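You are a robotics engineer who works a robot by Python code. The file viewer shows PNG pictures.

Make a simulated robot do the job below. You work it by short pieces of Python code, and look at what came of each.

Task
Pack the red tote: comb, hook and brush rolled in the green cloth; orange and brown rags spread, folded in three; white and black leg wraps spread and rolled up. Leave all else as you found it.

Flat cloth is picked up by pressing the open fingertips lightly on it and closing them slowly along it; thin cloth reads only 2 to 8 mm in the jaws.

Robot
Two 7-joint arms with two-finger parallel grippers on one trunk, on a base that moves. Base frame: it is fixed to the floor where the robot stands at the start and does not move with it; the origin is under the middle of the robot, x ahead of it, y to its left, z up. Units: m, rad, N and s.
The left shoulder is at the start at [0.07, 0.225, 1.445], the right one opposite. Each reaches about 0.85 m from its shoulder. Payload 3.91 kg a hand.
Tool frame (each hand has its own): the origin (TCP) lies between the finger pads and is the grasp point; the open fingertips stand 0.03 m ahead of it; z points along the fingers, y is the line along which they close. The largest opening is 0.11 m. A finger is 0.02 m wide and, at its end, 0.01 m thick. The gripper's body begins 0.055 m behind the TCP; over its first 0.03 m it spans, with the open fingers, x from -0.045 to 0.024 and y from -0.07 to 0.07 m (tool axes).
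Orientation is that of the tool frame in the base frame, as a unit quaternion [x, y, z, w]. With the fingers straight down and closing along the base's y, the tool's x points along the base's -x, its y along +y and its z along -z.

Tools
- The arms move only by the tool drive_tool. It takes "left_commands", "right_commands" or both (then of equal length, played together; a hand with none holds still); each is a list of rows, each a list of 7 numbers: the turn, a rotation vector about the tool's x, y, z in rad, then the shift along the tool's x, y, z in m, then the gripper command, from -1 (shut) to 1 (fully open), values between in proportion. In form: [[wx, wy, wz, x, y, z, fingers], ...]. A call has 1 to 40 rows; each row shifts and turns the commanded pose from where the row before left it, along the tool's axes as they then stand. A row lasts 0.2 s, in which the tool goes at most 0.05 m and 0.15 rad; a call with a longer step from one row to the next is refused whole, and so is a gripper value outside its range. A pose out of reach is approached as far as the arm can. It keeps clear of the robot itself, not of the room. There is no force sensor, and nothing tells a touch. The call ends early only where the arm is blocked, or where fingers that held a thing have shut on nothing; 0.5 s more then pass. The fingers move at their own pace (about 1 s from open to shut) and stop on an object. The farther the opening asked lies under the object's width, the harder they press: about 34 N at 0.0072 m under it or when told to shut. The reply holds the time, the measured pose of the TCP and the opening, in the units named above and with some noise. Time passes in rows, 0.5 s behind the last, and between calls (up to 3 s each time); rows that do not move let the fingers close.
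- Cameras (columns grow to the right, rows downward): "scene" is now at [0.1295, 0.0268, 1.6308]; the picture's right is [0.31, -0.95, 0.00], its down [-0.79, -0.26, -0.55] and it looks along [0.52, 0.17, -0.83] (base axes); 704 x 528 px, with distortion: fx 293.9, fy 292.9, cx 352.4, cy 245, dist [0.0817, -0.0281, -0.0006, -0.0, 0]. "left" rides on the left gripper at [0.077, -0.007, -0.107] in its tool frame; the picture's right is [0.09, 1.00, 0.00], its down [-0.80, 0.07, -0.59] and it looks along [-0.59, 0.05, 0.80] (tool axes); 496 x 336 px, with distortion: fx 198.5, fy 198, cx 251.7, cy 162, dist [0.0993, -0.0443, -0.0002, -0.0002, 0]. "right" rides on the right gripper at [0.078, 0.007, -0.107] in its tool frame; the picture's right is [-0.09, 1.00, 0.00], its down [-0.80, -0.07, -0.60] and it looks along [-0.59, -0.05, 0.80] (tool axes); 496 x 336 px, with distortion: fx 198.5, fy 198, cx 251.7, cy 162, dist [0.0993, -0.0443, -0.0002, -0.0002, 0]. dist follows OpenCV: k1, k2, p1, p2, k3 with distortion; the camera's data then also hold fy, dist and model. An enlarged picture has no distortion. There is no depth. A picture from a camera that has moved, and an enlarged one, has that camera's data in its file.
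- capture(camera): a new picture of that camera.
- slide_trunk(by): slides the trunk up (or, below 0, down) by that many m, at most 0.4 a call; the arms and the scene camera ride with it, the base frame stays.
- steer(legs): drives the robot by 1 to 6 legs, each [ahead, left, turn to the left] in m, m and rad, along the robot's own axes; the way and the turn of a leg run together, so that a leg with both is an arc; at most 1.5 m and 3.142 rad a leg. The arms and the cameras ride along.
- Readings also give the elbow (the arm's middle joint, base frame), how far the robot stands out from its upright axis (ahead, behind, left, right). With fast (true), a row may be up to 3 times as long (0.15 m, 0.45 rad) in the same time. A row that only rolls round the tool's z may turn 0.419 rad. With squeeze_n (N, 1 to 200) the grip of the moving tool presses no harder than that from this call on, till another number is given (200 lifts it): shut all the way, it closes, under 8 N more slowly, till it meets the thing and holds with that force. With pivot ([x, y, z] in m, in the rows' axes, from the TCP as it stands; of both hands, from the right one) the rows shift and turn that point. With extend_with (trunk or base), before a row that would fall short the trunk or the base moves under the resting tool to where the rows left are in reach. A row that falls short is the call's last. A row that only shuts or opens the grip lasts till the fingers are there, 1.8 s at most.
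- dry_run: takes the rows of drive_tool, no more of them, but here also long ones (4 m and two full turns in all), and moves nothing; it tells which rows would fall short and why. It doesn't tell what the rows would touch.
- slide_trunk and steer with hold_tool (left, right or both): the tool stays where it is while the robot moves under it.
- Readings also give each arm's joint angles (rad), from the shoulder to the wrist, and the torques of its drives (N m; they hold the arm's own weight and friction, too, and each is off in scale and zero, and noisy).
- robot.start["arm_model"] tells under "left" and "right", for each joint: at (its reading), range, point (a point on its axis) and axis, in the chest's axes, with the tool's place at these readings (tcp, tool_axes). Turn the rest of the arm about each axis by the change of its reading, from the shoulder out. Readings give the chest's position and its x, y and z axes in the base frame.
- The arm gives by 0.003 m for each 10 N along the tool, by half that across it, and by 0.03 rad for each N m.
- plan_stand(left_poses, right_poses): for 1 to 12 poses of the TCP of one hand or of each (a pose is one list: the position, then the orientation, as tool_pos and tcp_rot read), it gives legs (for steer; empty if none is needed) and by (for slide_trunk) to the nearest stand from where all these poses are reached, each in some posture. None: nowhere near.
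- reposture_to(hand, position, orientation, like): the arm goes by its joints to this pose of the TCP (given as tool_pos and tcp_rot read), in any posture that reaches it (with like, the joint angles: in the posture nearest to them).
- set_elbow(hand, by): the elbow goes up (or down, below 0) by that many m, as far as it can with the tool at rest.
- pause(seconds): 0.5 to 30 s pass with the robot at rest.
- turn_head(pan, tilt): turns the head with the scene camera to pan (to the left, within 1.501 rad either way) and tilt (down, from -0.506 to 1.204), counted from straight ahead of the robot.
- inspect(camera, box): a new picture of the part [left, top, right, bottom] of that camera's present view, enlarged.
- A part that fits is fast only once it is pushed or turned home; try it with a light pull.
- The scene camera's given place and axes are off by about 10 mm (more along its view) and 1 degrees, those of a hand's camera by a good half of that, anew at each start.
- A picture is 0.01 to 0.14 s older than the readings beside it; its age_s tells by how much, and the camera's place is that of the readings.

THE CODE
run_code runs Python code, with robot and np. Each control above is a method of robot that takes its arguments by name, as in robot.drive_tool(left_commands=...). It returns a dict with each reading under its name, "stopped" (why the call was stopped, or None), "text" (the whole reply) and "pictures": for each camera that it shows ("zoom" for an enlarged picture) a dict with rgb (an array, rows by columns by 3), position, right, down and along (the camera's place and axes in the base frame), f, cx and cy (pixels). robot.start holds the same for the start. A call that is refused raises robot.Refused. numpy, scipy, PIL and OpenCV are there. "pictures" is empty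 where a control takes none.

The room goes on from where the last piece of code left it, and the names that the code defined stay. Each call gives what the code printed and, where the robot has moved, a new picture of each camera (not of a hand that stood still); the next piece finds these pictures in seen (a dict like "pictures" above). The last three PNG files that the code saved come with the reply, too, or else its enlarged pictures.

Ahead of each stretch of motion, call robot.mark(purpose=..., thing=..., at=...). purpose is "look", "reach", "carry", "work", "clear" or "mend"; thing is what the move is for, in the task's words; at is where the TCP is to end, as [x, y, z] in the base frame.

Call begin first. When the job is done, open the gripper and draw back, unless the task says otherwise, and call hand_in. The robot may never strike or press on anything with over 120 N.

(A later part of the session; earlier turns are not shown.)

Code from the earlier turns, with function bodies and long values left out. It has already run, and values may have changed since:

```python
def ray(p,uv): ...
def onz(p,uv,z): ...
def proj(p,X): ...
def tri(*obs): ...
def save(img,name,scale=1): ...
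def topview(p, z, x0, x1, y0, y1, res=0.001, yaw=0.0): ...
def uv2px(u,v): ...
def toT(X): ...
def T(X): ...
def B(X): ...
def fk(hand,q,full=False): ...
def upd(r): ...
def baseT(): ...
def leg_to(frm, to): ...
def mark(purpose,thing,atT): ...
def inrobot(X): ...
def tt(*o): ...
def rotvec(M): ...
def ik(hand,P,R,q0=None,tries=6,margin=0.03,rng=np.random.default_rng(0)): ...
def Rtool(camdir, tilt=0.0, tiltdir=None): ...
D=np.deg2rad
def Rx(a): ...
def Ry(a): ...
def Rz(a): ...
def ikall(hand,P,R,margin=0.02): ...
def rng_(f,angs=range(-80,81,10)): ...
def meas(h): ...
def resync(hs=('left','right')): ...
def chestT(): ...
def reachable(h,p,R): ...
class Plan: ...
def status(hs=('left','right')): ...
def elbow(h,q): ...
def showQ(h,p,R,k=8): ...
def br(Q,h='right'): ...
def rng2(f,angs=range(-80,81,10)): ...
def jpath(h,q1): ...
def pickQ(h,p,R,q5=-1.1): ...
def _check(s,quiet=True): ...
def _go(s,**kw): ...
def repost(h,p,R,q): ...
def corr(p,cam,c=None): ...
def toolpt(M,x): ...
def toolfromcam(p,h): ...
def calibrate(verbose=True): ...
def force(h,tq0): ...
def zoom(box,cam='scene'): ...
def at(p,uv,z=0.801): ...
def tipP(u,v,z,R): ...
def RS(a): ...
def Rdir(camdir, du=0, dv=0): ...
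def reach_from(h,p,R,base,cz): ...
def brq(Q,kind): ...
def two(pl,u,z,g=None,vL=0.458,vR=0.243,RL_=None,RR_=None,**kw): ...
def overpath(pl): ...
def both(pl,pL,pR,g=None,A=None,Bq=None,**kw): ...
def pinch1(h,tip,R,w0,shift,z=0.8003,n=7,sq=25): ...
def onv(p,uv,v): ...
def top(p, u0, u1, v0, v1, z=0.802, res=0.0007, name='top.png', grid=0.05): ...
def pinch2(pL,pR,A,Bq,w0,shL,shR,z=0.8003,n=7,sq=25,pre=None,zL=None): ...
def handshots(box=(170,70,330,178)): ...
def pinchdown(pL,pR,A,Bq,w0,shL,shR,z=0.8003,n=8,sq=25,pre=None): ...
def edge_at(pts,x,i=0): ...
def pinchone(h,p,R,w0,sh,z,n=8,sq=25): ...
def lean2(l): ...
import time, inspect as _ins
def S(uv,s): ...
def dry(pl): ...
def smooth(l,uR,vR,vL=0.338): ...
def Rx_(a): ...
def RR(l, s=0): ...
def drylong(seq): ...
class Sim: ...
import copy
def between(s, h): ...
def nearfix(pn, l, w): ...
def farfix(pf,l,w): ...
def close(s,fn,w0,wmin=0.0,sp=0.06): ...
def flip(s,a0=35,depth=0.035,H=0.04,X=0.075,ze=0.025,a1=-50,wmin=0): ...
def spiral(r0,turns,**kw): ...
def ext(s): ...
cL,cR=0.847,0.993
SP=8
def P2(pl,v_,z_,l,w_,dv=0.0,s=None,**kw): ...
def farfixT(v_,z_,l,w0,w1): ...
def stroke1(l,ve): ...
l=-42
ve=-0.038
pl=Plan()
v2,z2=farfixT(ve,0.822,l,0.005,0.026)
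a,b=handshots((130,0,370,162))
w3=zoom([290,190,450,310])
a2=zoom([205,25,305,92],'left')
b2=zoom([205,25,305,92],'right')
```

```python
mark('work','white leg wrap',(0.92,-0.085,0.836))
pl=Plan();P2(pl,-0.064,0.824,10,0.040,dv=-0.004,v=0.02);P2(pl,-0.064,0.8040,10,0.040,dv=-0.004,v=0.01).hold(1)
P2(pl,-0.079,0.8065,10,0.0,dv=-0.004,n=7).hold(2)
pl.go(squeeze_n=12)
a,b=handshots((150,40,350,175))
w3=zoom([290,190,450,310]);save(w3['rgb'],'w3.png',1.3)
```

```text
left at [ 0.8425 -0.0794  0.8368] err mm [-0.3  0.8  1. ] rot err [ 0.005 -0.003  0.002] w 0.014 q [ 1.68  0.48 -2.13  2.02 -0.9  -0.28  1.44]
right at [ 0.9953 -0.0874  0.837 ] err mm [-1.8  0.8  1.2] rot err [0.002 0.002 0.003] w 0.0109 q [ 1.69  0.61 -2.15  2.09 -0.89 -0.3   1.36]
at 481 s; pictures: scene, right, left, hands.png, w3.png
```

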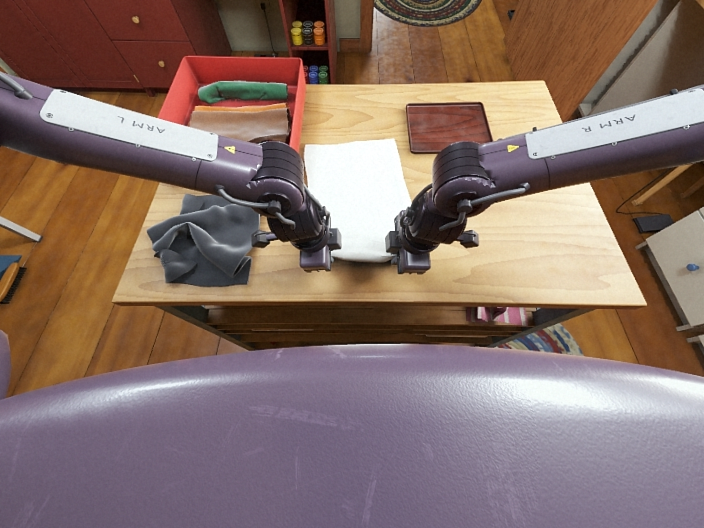

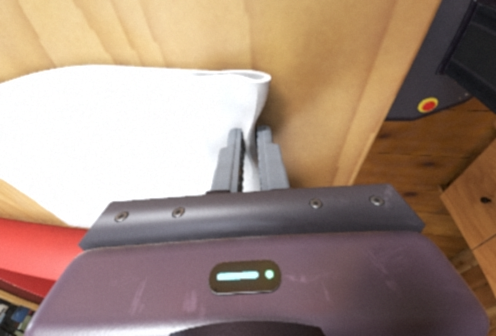

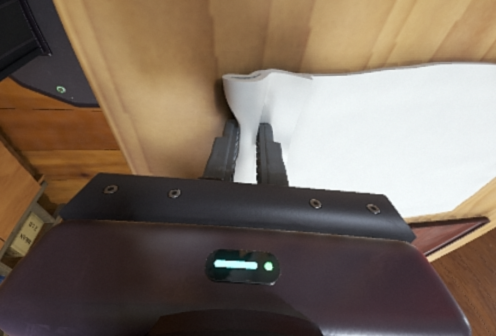

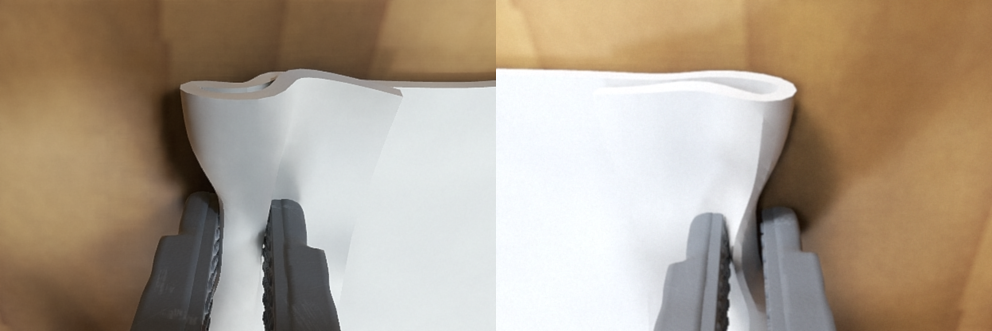

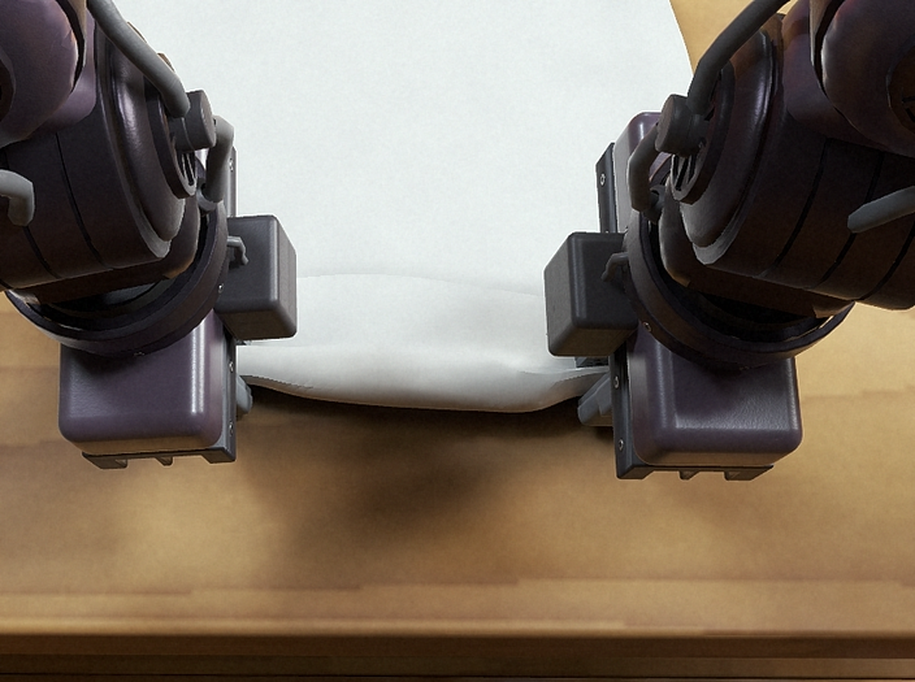

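```python
mark('work','white leg wrap',(0.92,-0.02,0.844))
pl=Plan();P2(pl,-0.073,0.822,-12,0.0,dv=-0.003,v=0.02);P2(pl,-0.056,0.828,-33,0.0,dv=-0.002,v=0.02);P2(pl,-0.042,0.8225,-45,0.0,dv=-0.001,v=0.018)
pl.go(squeeze_n=12)
a,b=handshots((150,40,350,175))
w3=zoom([290,190,450,310]);save(w3['rgb'],'w3.png',1.3)
```

```text
left at [ 0.8425 -0.0189  0.8442] err mm [-0.4  1.1  0.7] rot err [0.009 0.001 0.003] w 0.013 q [ 1.57 -0.14 -2.59  0.83 -1.15  1.38  0.91]
right at [ 0.9946 -0.0209  0.8437] err mm [-2.6  1.1  0.2] rot err [0.003 0.006 0.002] w 0.0052 q [ 1.59 -0.06 -2.59  0.89 -1.18  1.36  0.84]
at 483 s; pictures: scene, right, left, hands.png, w3.png
```

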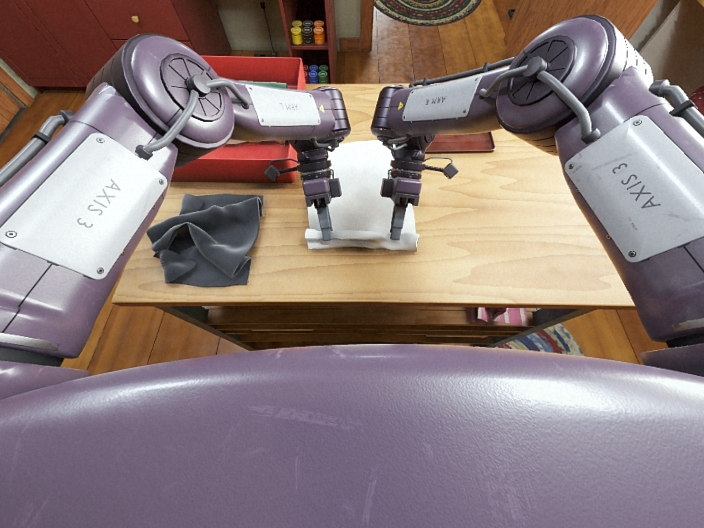

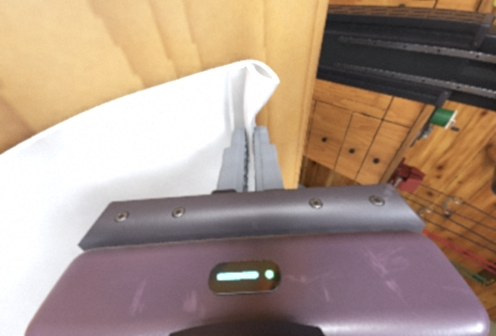

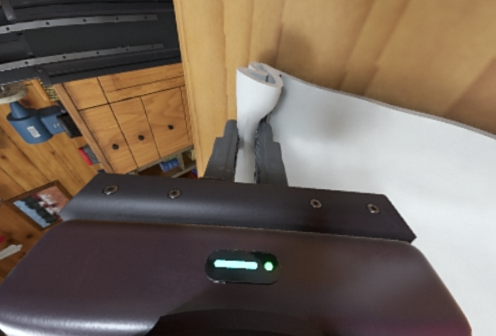

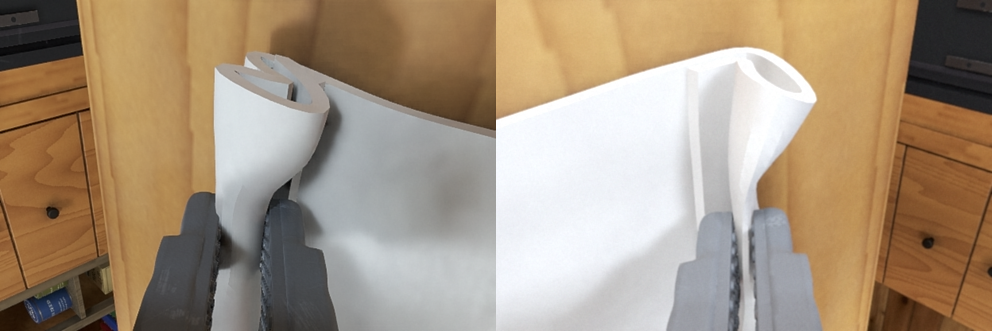

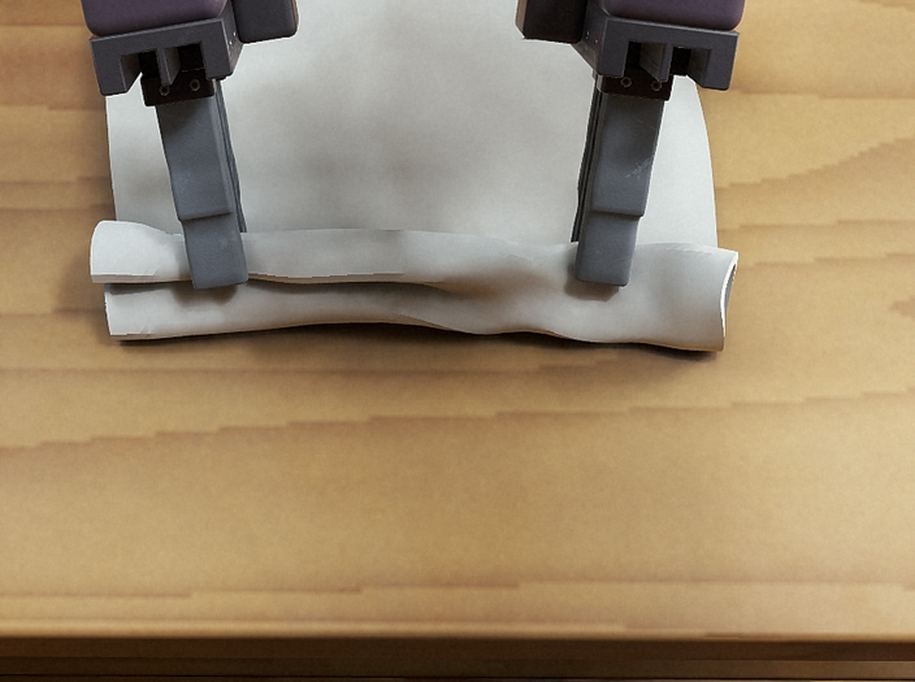

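```python
def P1(pl,h,v_,z_,l,w_,u=None,**kw):
    R_=RR(l,SP)[0 if h=='left' else 1];u=(cL if h=='left' else cR) if u is None else u
    return pl.to(**{('L' if h=='left' else 'R'):(tipP(u,v_,z_,R_),R_,w_)},**kw)
mark('work','white leg wrap',(0.843,-0.045,0.888))
l=-45;ve=-0.041
pl=Plan();v2,z2=farfixT(ve,0.8225,l,0.013,0.042);P1(pl,'left',v2,z2,l,0.042,n=3).hold(2)
P1(pl,'left',ve+0.015,0.857,l+8,0.046,v=0.018);P1(pl,'left',-0.03,0.872,-10,0.06,v=0.03);P1(pl,'left',-0.04,0.862,10,0.07,v=0.03)
pl.go(squeeze_n=12)
a,b=handshots((150,10,350,145))
w3=zoom([290,190,450,310]);save(w3['rgb'],'w3.png',1.3)
```

```text
left at [ 0.8433 -0.0446  0.8918] err mm [0.5 0.6 0.5] rot err [ 0.004 -0.003 -0.001] w 0.0699 q [ 1.8   0.49 -2.06  1.99 -0.98 -0.12  1.44]
at 487 s; pictures: scene, left, hands.png, w3.png
```

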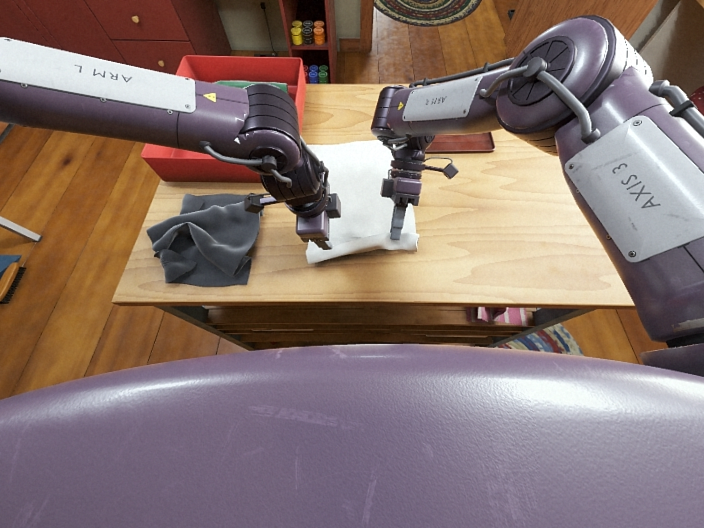

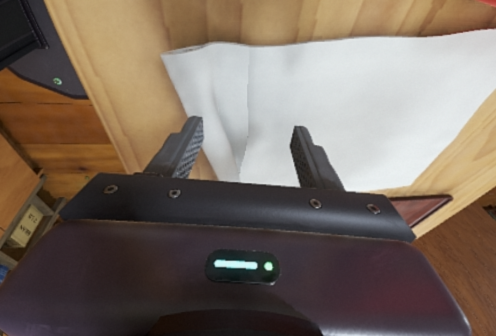

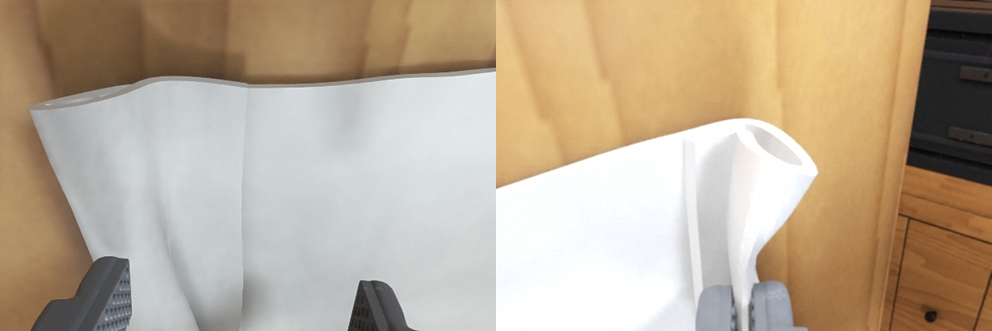

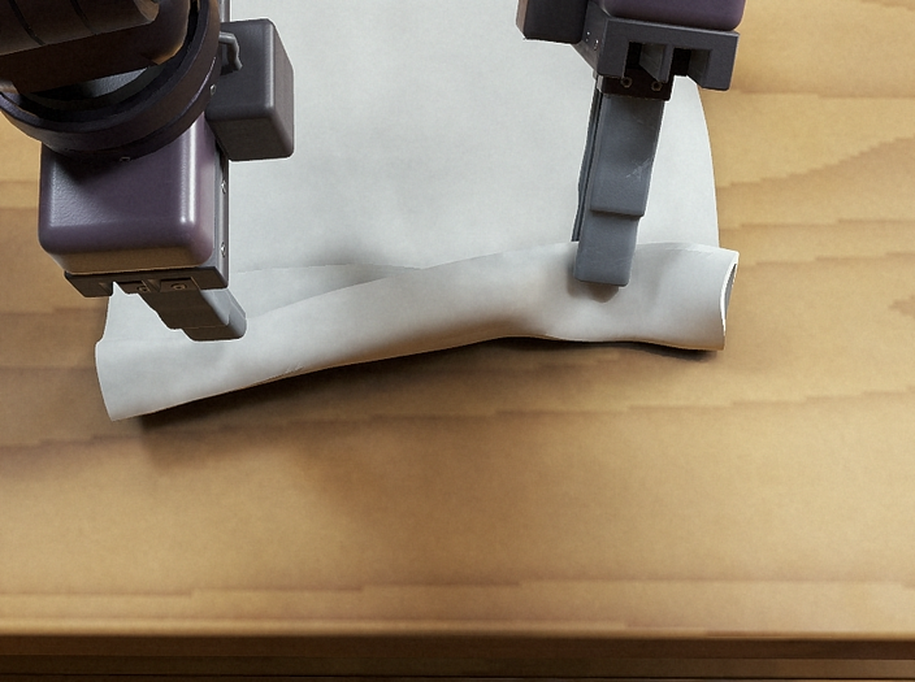

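```python
print('corner',tt((a,(31,108)),(w3,S((112,420),1.3))))
print('flap edge',at(a,(246,87),0.809),at(a,(242,250),0.809),at(w3,S((330,265),1.3),0.809))
# fold line: epipolar match between the hand picture and the scene picture
la=[(31,108),(50,160),(70,205),(92,258)];ls=np.array([(112,420),(180,404),(250,386),(330,366),(420,350)])/1.3
for uv in la:
    best=None
    for f in np.linspace(0,len(ls)-1.001,80):
        i=int(f);q=ls[i]+(ls[i+1]-ls[i])*(f-i);X,e=tt((a,uv),(w3,tuple(q)))
        if best is None or e[0]<best[1]: best=(X,e[0])
    print(uv,best)
print('right flap edge',at(b,(690-496,143),0.809),at(b,(697-496,290),0.809))
print('R rear',at(w3,S((722,350),1.3),0.806),tt((b,(818-496,173)),(w3,S((738,254),1.3))))
print('tail',at(corr(seen['scene'],'scene'),(306,145),0.805))
```

```text
corner (array([ 0.8067, -0.0994,  0.8215]), [0.0004, 0.0004])
flap edge [ 0.802  -0.0333  0.809 ] [ 0.8631 -0.03    0.809 ] [ 0.8872 -0.0279  0.809 ]
(31, 108) (array([ 0.8074, -0.0992,  0.8209]), 0.0002)
(50, 160) (array([ 0.8218, -0.0965,  0.8227]), 0.0)
(70, 205) (array([ 0.837 , -0.0927,  0.8227]), 0.0002)
(92, 258) (array([ 0.8568, -0.088 ,  0.8242]), 0.0001)
right flap edge [ 1.041  -0.0414  0.809 ] [ 0.9974 -0.0352  0.809 ]
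R rear [ 1.0391 -0.0663  0.806 ] (array([ 1.0398, -0.0471,  0.8472]), [0.0003, 0.0003])
tail [0.7767 0.2599 0.805 ]
at 487 s; pictures: none, as the robot has not moved
```

```python
w4=zoom([270,120,460,262]);top(w4,0.74,1.1,-0.13,0.32,z=0.805,res=0.0005)
fa=corr(seen['left'],'left')
print([at(fa,uv,0.805) for uv in[(250,44),(300,42),(360,36),(430,33),(494,31)]])
fb=corr(robot.capture(camera='right')['pictures']['right'],'right')
print([at(fb,uv,0.805) for uv in[(240,62),(180,79),(100,106),(30,137),(2,151)]])
```

```text
[array([ 0.8011, -0.0322,  0.805 ]), array([0.798 , 0.0103, 0.805 ]), array([0.7921, 0.0626, 0.805 ]), array([0.7873, 0.1287, 0.805 ]), array([0.7801, 0.1986, 0.805 ])]
[array([ 1.0411, -0.0556,  0.805 ]), array([ 1.0452, -0.0089,  0.805 ]), array([1.0464, 0.0328, 0.805 ]), array([1.0446, 0.0602, 0.805 ]), array([1.0439, 0.07  , 0.805 ])]
at 487 s; pictures: top.png
```

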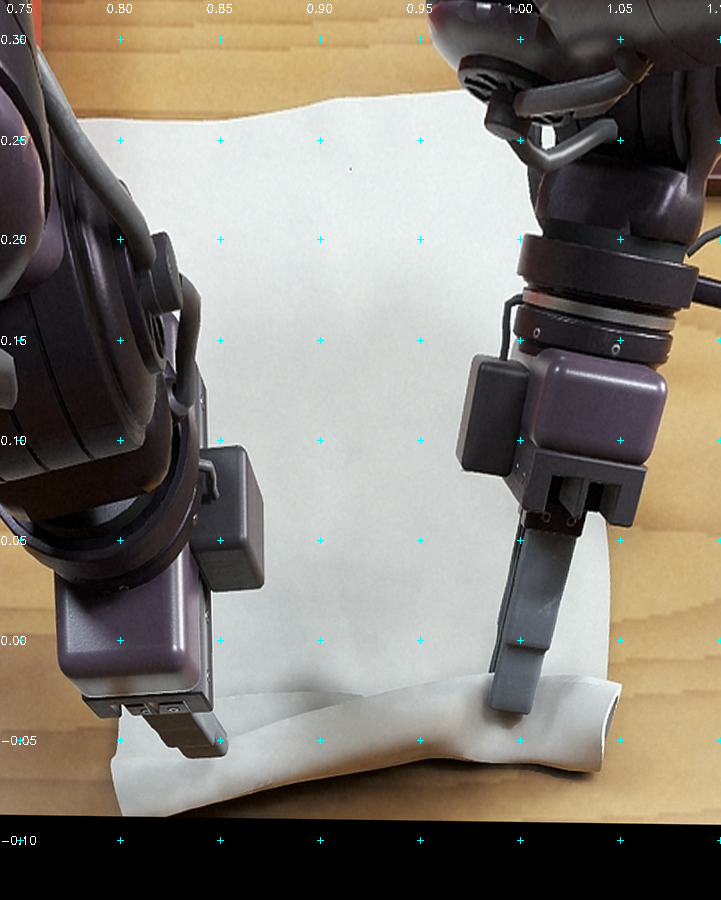

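```python
def P3(pl,Ls,Rs,**kw):
    # each: (v, z, lean, opening)
    A=RR(Ls[2],SP)[0];Bq=RR(Rs[2],SP)[1]
    return pl.to(L=(tipP(cL,Ls[0],Ls[1],A),A,Ls[3]),R=(tipP(cR,Rs[0],Rs[1],Bq),Bq,Rs[3]),**kw)
mark('mend','white leg wrap',(0.843,-0.093,0.838))
pl=Plan()
P1(pl,'left',-0.098,0.848,33,0.040,v=0.025);P1(pl,'left',-0.078,0.8205,33,0.038,v=0.012)
P1(pl,'left',-0.074,0.812,30,0.0,n=6).hold(2)
pl.go(squeeze_n=12)
a,b=handshots((150,40,350,175))
w3=zoom([290,190,450,310]);save(w3['rgb'],'w3.png',1.3)
```

```text
left at [ 0.844 -0.089  0.839] err mm [ 1.1 -0.1  1.3] rot err [-0.001 -0.003 -0.004] w 0.0161 q [ 1.69  0.39 -2.25  2.18 -0.84 -0.77  1.57]
at 490 s; pictures: scene, left, hands.png, w3.png
```

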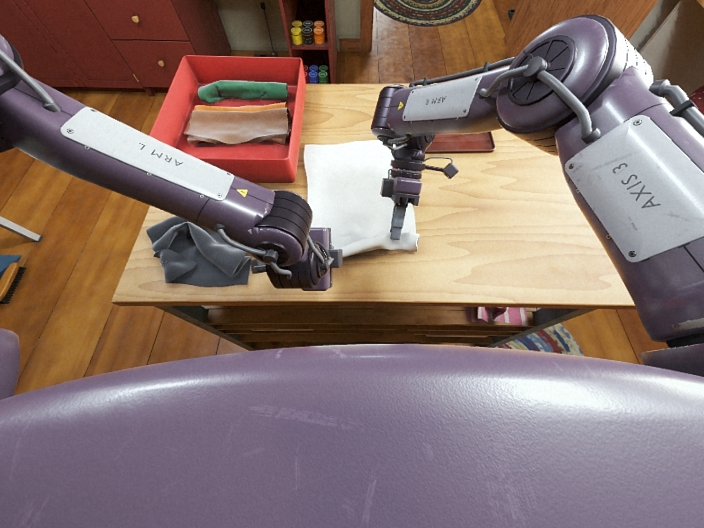

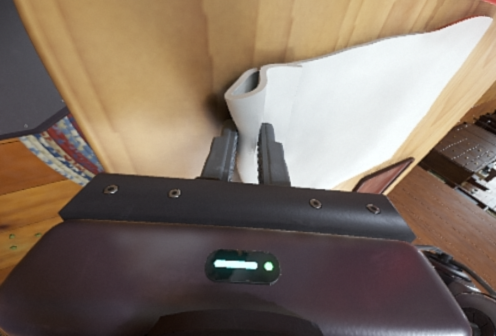

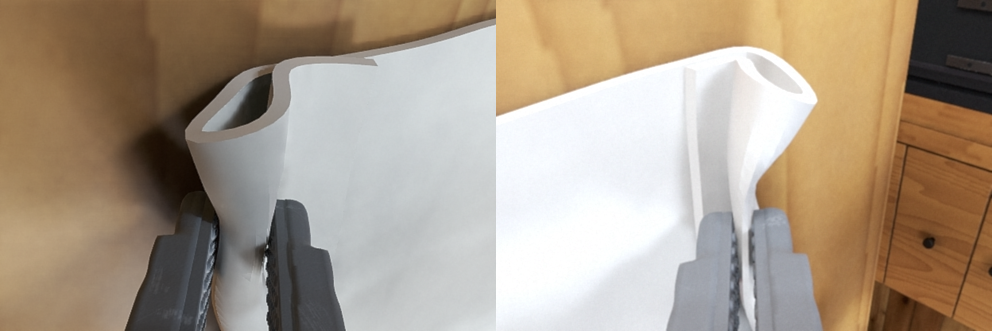

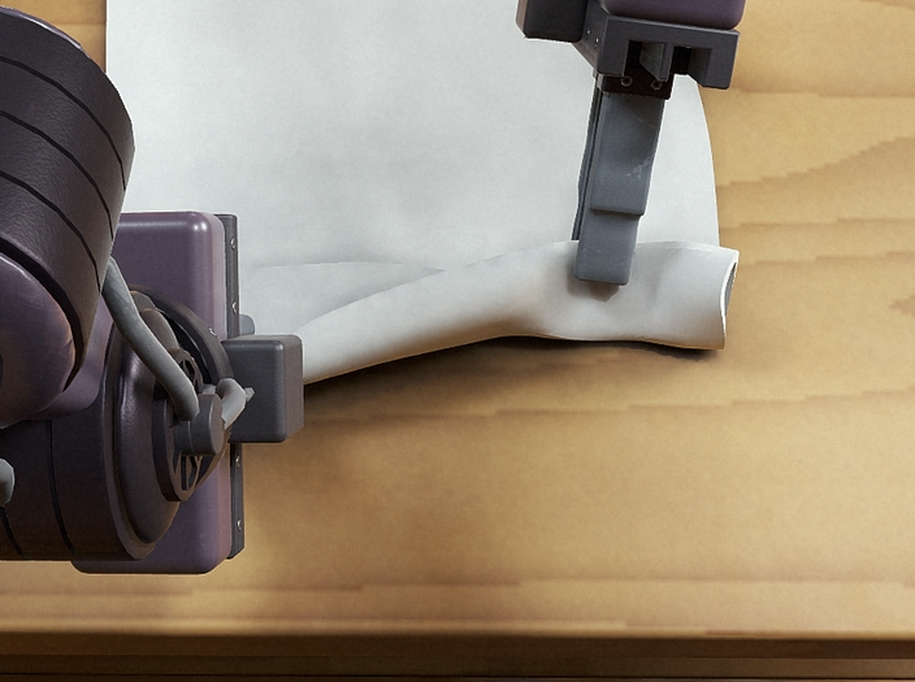

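```python
mark('work','white leg wrap',(0.92,-0.03,0.846))
pl=Plan()
P3(pl,(-0.085,0.818,24,0.0),(-0.080,0.826,-8,0.0),v=0.02,w=0.14)
P2(pl,-0.134,0.820,14,0.0,dv=-0.004,v=0.02,w=0.14)
P2(pl,-0.118,0.842,-6,0.0,dv=-0.002,v=0.018)
P2(pl,-0.092,0.851,-25,0.0,v=0.018)
P2(pl,-0.066,0.843,-40,0.0,dv=0.002,v=0.018)
P2(pl,-0.051,0.826,-46,0.0,dv=0.003,v=0.015)
pl.go(squeeze_n=12)
a,b=handshots((150,20,350,155))
w3=zoom([290,190,450,310]);save(w3['rgb'],'w3.png',1.3)
```

```text
left at [ 0.8433 -0.033   0.8472] err mm [ 0.5 -0.4  0.6] rot err [ 0.005 -0.001  0.003] w 0.0127 q [ 1.59 -0.1  -2.53  0.9  -1.18  1.34  0.91]
right at [ 0.9947 -0.0253  0.8468] err mm [-2.5  1.3  0.2] rot err [0.006 0.002 0.003] w 0.0049 q [ 1.6  -0.06 -2.59  0.9  -1.2   1.36  0.83]
at 495 s; pictures: scene, right, left, hands.png, w3.png
```

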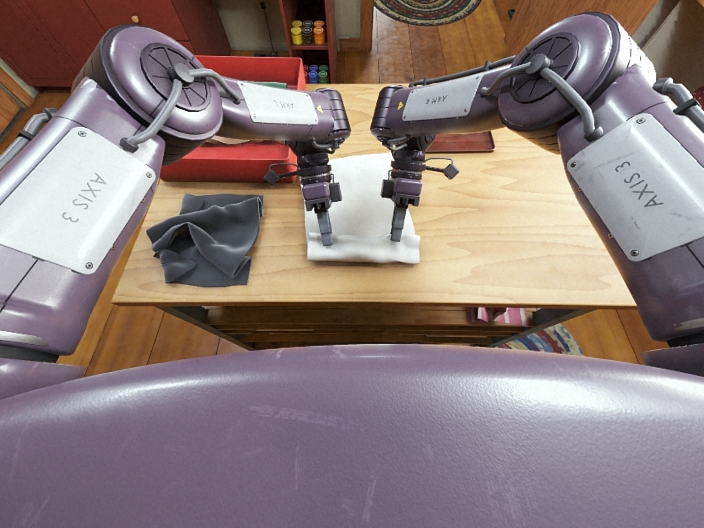

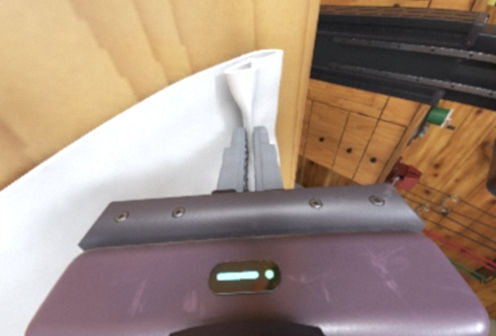

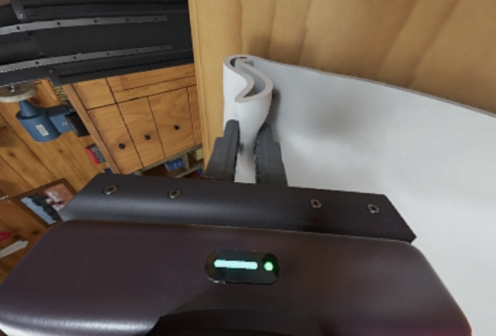

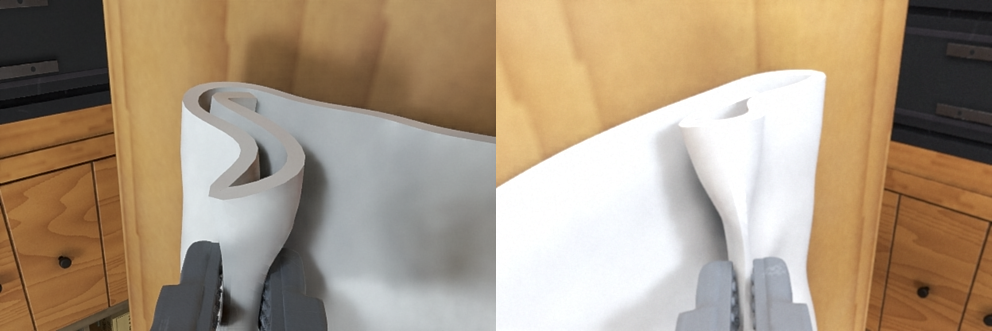

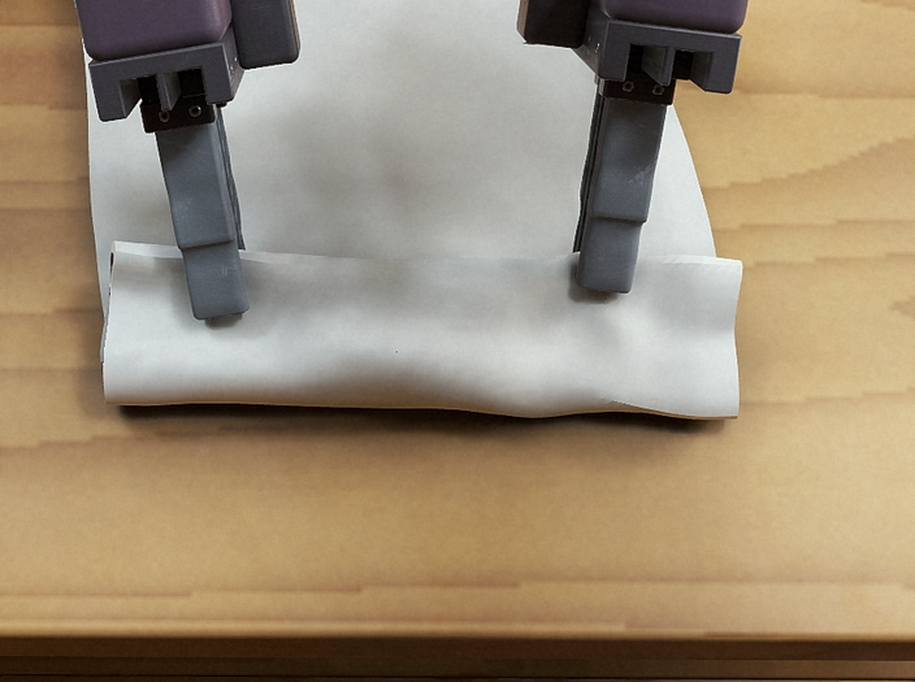

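```python
mark('work','white leg wrap',(0.92,-0.095,0.895))
l=-46
pl=Plan();v2,z2=farfixT(-0.051,0.826,l,0.009,0.028);P2(pl,v2+0.004,z2-0.003,l,0.028,dv=0.003,n=2).hold(2)
P2(pl,-0.025,0.836,-38,0.03,dv=0.002,v=0.014);P2(pl,-0.008,0.855,-28,0.034,v=0.018);P2(pl,-0.04,0.875,-5,0.05,v=0.03);P2(pl,-0.085,0.866,20,0.055,v=0.03)
pl.go(squeeze_n=12)
a,b=handshots((150,0,350,135))
w3=zoom([290,190,450,310]);save(w3['rgb'],'w3.png',1.3)
```

```text
left at [ 0.8426 -0.0947  0.8951] err mm [-0.3  0.5  1.2] rot err [-0.002 -0.004 -0.001] w 0.0559 q [ 1.84  0.48 -2.12  2.24 -0.98 -0.41  1.63]
right at [ 0.9948 -0.0948  0.8946] err mm [-2.4  0.4  0.7] rot err [0.004 0.001 0.   ] w 0.0551 q [ 1.82  0.63 -2.13  2.29 -0.98 -0.44  1.51]
at 500 s; pictures: scene, right, left, hands.png, w3.png
```

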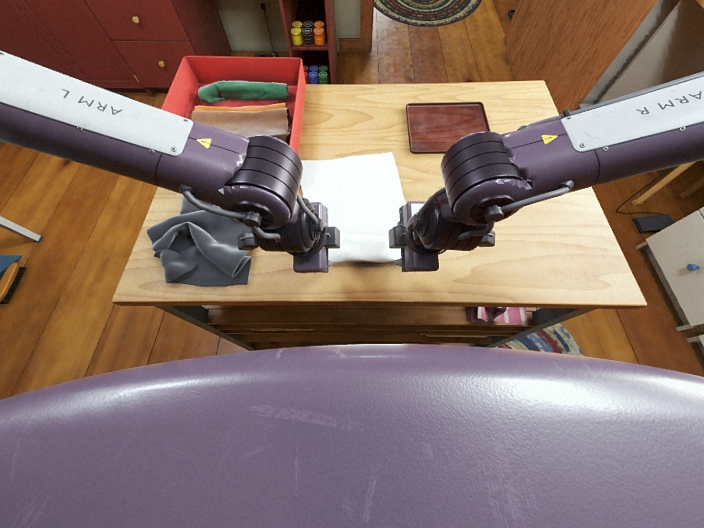

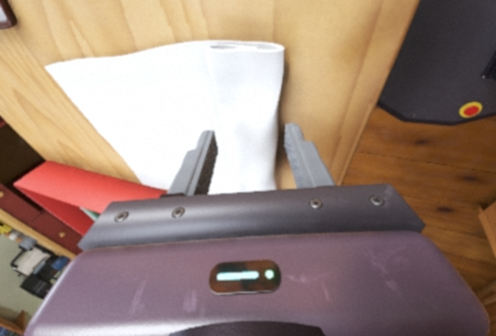

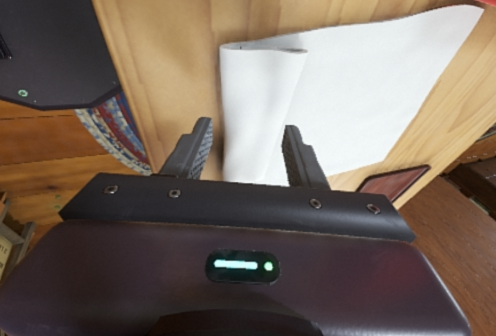

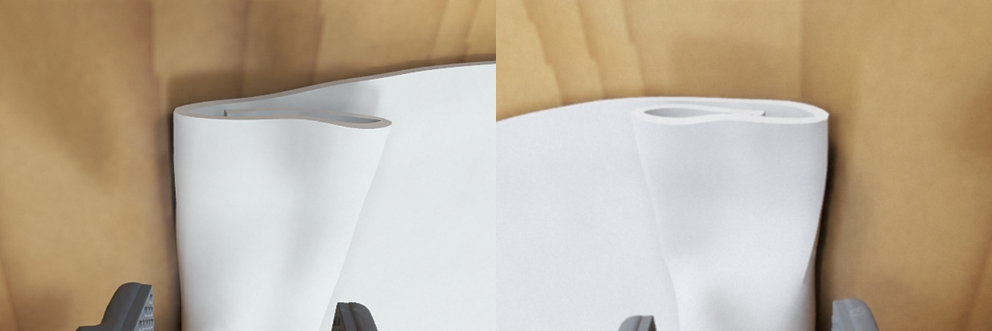

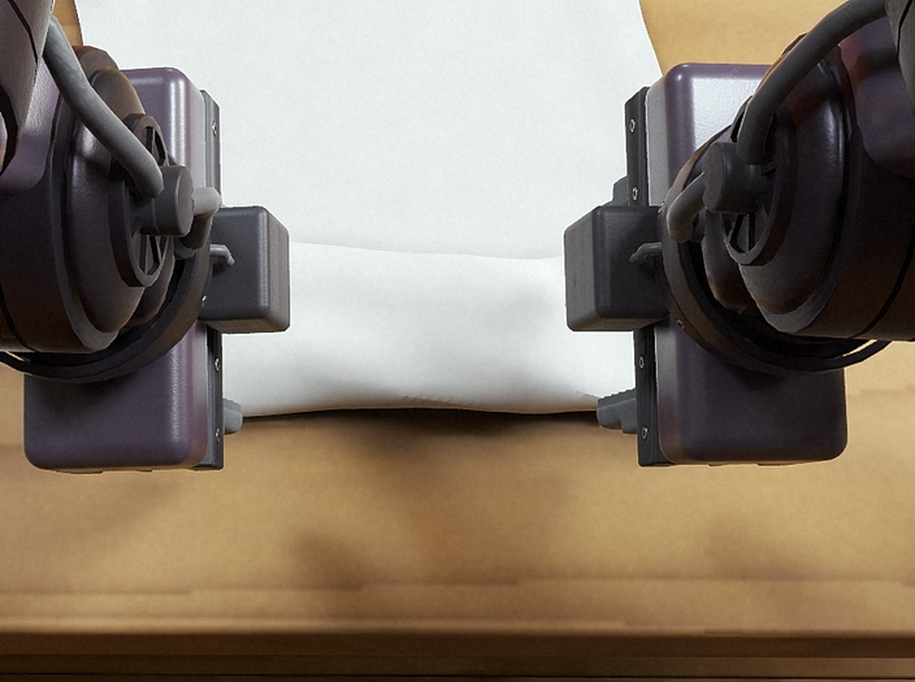

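```python
fa=corr(seen['left'],'left');fb=corr(seen['right'],'right');fs=corr(seen['scene'],'scene')
print('rear L',[at(a,uv,0.812) for uv in[(174,113),(175,200),(180,320)]])
print('front L',[at(a,uv,0.814) for uv in[(392,124),(365,210),(335,290)]],'free edge',at(a,(226,114),0.81))
print('rear R',[at(b,(x-496,y),0.812) for x,y in[(829,116),(826,200),(815,300)]])
print('front R',[at(b,(x-496,y),0.814) for x,y in[(633,114),(655,220),(668,300)]],'free edge',at(b,(763-496,116),0.81))
print('tail',at(fa,(484,10),0.805),at(fb,(46,68),0.805),at(fs,(392,153),0.805))
print('side L',[at(fa,uv,0.805) for uv in[(250,41),(300,32),(370,22),(440,7)]])
print('side R',[at(fb,uv,0.805) for uv in[(230,40),(180,43),(130,52),(80,61)]])
```

```text
rear L [array([ 0.8029, -0.0928,  0.812 ]), array([ 0.8315, -0.093 ,  0.812 ]), array([ 0.8851, -0.0916,  0.812 ])]
front L [array([ 0.8063, -0.0117,  0.814 ]), array([ 0.8392, -0.0137,  0.814 ]), array([ 0.8775, -0.0187,  0.814 ])] free edge [ 0.8039 -0.0748  0.81  ]
rear R [array([ 1.0397, -0.0981,  0.812 ]), array([ 1.0127, -0.0979,  0.812 ]), array([ 0.9703, -0.0943,  0.812 ])]
front R [array([ 1.04  , -0.0284,  0.814 ]), array([ 1.0007, -0.0278,  0.814 ]), array([ 0.9617, -0.0253,  0.814 ])] free edge [ 1.0388 -0.0755  0.81  ]
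tail [0.7683 0.208  0.805 ] [1.0059 0.2299 0.805 ] [1.0069 0.2271 0.805 ]
side L [array([ 0.8002, -0.0657,  0.805 ]), array([ 0.7935, -0.0198,  0.805 ]), array([0.7857, 0.0525, 0.805 ]), array([0.7713, 0.1331, 0.805 ])]
side R [array([ 1.0437, -0.049 ,  0.805 ]), array([1.0405, 0.0028, 0.805 ]), array([1.0306, 0.0688, 0.805 ]), array([1.0178, 0.1539, 0.805 ])]
at 500 s; pictures: none, as the robot has not moved
```

```python
def fromshape(P,**kw):
    s=Sim(**kw);P=np.array(P,float);d=np.r_[0,np.cumsum(np.linalg.norm(np.diff(P,axis=0),axis=1))];q=np.arange(s.n)*s.ds
    s.x=np.stack([np.interp(q,d,P[:,0]),np.interp(q,d,P[:,1])],1);return s
def arc(c,r,a0,a1): return [(c[0]+r*np.cos(a),c[1]+r*np.sin(a)) for a in np.linspace(D(a0),D(a1),12)]
def state1(Lb):
    P=[(0.02,0.0062)]+arc((0.066,0.0132),0.007,-90,90)+arc((0.011,0.0111),0.0091,90,270)+[(0.6,0.002)]
    s=fromshape(P,Lb=Lb);s.move((0,0.2,0,0.03),0.6);return s
t0=time.time();fr=[]
def squeeze_flip(s,wg,back=0.03,H=0.04,X=0.06,ze=0.03,a0=5):
    vr,vf,h,_,_=ext(s);pn=(vr-0.002,0.001);w0=vf-vr+0.012
    s.hand=np.array(nearfix(pn,a0,w0))+[0,0.04,0,0];s.move(nearfix(pn,a0,w0),0.2,0)
    def fn(w):
        l=a0+(18-a0)*(w0-w)/(w0-0.02);return nearfix((pn[0],0.001+0.01*np.sin(D(l))),l,w)
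    close(s,fn,w0,0.04);w=close(s,fn,s.hand[3],wg);c=s.hand.copy()
    s.move((c[0]+0.2*X,H*0.8,-5,w),0.25,0).move((c[0]+0.6*X,H,-30,w),0.25,0).move((c[0]+X,ze,-46,w),0.25)
    e=s.hand;pf=(e[0]+w/2*np.cos(D(-46)),e[1]+w/2*np.sin(D(-46)));s.move(farfix(pf,-46,w+0.018),0.2,0)
    s.move(s.hand+[0.035,0.012,8,0],0.3,0).move(s.hand+[0.01,0.04,10,0],0.6);print(np.round(ext(s),3),w)
for Lb in(0.012,0.015):
    s0=state1(Lb);print(Lb,np.round(ext(s0),3))
    for wg,X,H,ze in[(0.0,0.06,0.03,0.022),(0.028,0.055,0.028,0.027)]:
        s=copy.deepcopy(s0);squeeze_flip(s,wg,H=H,X=X,ze=ze);fr+=s.frames
s.show(fr=fr,v0=-0.04,v1=0.16);print(time.time()-t0)
```

```text
0.012 [-0.002  0.075  0.018 -1.     0.303]
[-0.002  0.074  0.018 -1.     0.303] 0.0068000000000000005
[ 0.008  0.087  0.018 -0.999  0.303] 0.028
0.015 [-0.006  0.071  0.02  -1.     0.303]
[ 0.011  0.089  0.02  -0.999  0.303] 0.0068000000000000005
[-0.009  0.066  0.021 -1.     0.303] 0.028
17.598273754119873
at 500 s; pictures: sim.png
```

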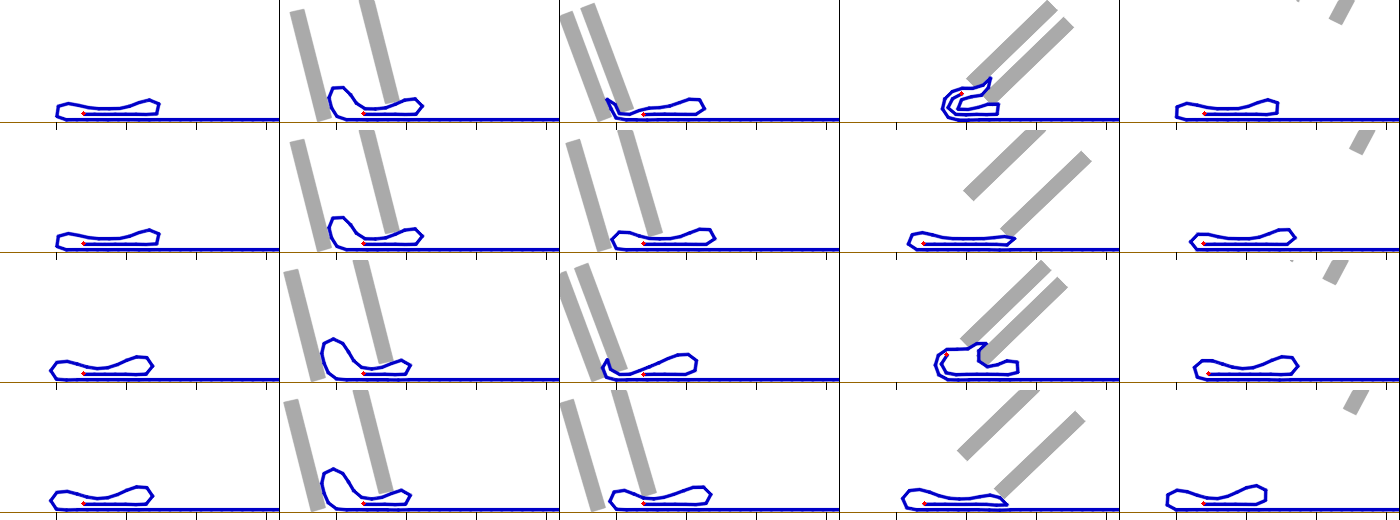

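```python
def cinch(s,w1,zf=0.0055):
    vr,vf,h,_,_=ext(s);pn=(vr-0.003,zf-0.001);w0=vf-vr+0.012
    s.hand=np.array(nearfix(pn,0,w0))+[0,0.04,0,0];s.move(nearfix(pn,0,w0),0.2,0)
    return close(s,lambda w:nearfix(pn,0,w),w0,w1)
def turn(s,w,X,H,ze,rel=True):
    c=s.hand.copy()
    s.move((c[0]+0.1*X,H*0.8,-12,w),0.25,0).move((c[0]+0.55*X,H,-32,w),0.25,0).move((c[0]+X,ze,-46,w),0.25)
    if not rel: return
    e=s.hand;pf=(e[0]+w/2*np.cos(D(-46)),e[1]+w/2*np.sin(D(-46)));s.move(farfix(pf,-46,w+0.014)+np.array([0.008,0,0,0]),0.2,0)
    s.move(s.hand+[0.035,0.008,8,0],0.3).move(s.hand+[0.01,0.04,10,0],0.7);print(np.round(ext(s),3),w)
fr=[];t0=time.time()
for Lb in(0.012,0.015):
    s0=state1(Lb)
    for wg,X,H,ze in[(0.0,0.02,0.02,0.022),(0.026,0.02,0.02,0.022)]:
        s=copy.deepcopy(s0);s.frames=[];w=cinch(s,0.045);w=close(s,lambda w,pn=(s.hand[0]-s.hand[3]/2,s.hand[1]):nearfix(pn,0,w),w,wg);turn(s,w,X,H,ze);fr+=s.frames
s.show(fr=fr,v0=-0.04,v1=0.16);print(time.time()-t0)
```

```text
[-0.029  0.037  0.018 -1.001  0.303] 0.0148
[-0.017  0.036  0.02  -0.503  0.303] 0.026
[-0.067  0.002  0.019 -0.5    0.303] 0.0148
[-0.074 -0.009  0.017 -0.5    0.303] 0.026
17.775590181350708
at 500 s; pictures: sim.png
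```

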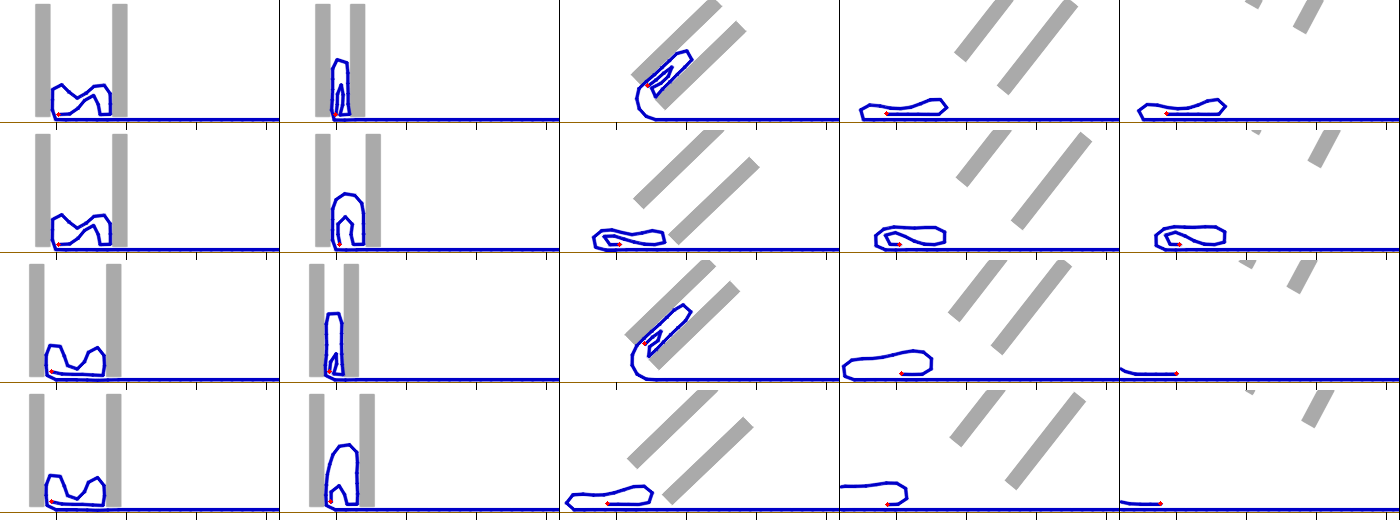

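```python
mark('work','white leg wrap',(0.92,-0.098,0.837))
pl=Plan();P2(pl,-0.086,0.834,20,0.042,dv=-0.002,v=0.02);P2(pl,-0.0795,0.8125,20,0.042,dv=-0.002,v=0.012).hold(1)
P2(pl,-0.088,0.8065,20,0.0,dv=-0.002,n=6).hold(2)
pl.go(squeeze_n=12)
a,b=handshots((150,40,350,175))
```

```text
left at [ 0.843  -0.0951  0.8357] err mm [0.1 1.1 1.3] rot err [ 0.001  0.    -0.002] w 0.0146 q [ 1.7   0.43 -2.21  2.14 -0.86 -0.54  1.53]
right at [ 0.9951 -0.1002  0.8352] err mm [-2.1 -0.1  0.8] rot err [0.004 0.001 0.002] w 0.0125 q [ 1.68  0.6  -2.22  2.2  -0.83 -0.58  1.4 ]
at 503 s; pictures: scene, right, left, hands.png
```

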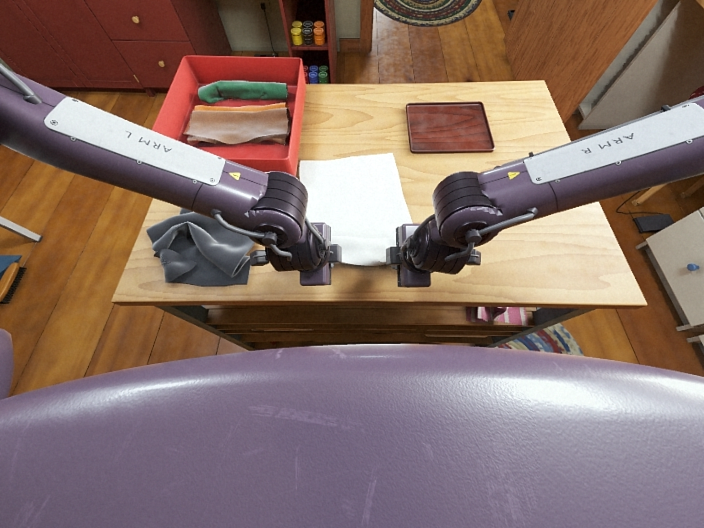

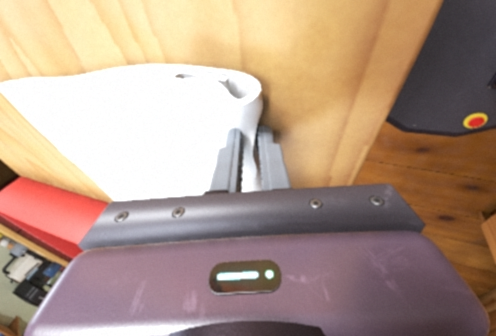

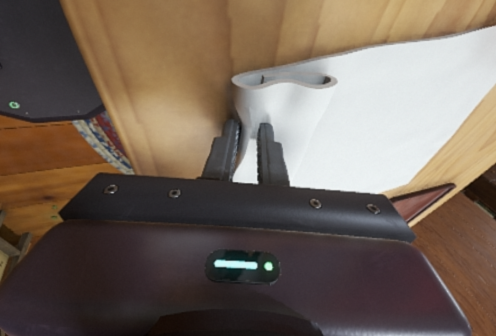

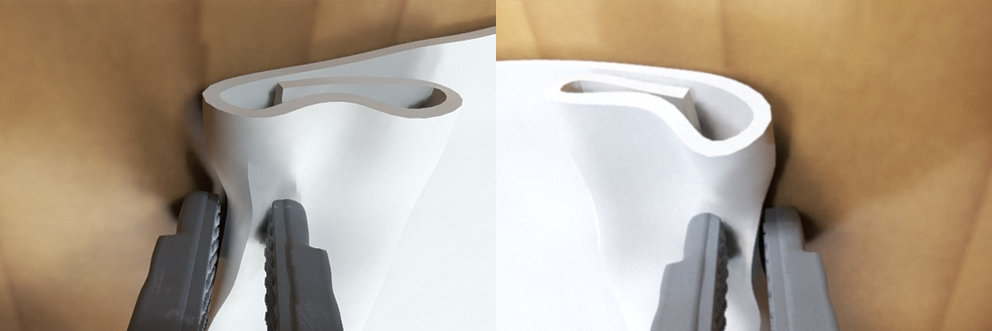

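```python
print(at(a,(462,100),0.814),at(a,(398,255),0.814),at(b,(548-496,95),0.814),at(b,(600-496,230),0.814))
def PP(pl,v_,z_,l,w_,du=0.0,dv=0.0,**kw):
    A,Bq=RR(l,SP);return both(pl,(cL+du,v_-dv,z_),(cR+du,v_+dv,z_),w_,A,Bq,**kw)
pl=Plan()
PP(pl,-0.12,0.818,14,0.0,dv=-0.002,v=0.02)
PP(pl,-0.148,0.830,6,0.0,dv=-0.002,v=0.02)
PP(pl,-0.132,0.856,-10,0.0,du=-0.002,dv=-0.001,v=0.02)
PP(pl,-0.100,0.868,-26,0.0,du=-0.005,v=0.02)
PP(pl,-0.066,0.856,-40,0.0,du=-0.009,v=0.02)
PP(pl,-0.046,0.830,-46,0.0,du=-0.011,v=0.018)
mark('work','white leg wrap',(0.909,-0.025,0.851))
pl.go(squeeze_n=12)
a,b=handshots((150,10,350,145))
w3=zoom([290,190,450,310]);save(w3['rgb'],'w3.png',1.3)
```

```text
[ 0.8074 -0.0221  0.814 ] [ 0.8661 -0.0237  0.814 ] [ 1.0378 -0.0383  0.814 ] [ 0.9912 -0.0396  0.814 ]
left at [ 0.8317 -0.0238  0.851 ] err mm [-0.1  0.9  0.4] rot err [ 0.005 -0.002  0.001] w 0.0047 q [ 1.61 -0.11 -2.59  0.89 -1.14  1.4   0.91]
right at [ 0.9838 -0.0237  0.8505] err mm [-2.3  0.9 -0.1] rot err [ 0.004  0.    -0.002] w 0.0047 q [ 1.6  -0.09 -2.59  0.88 -1.21  1.38  0.84]
at 506 s; pictures: scene, right, left, hands.png, w3.png
```

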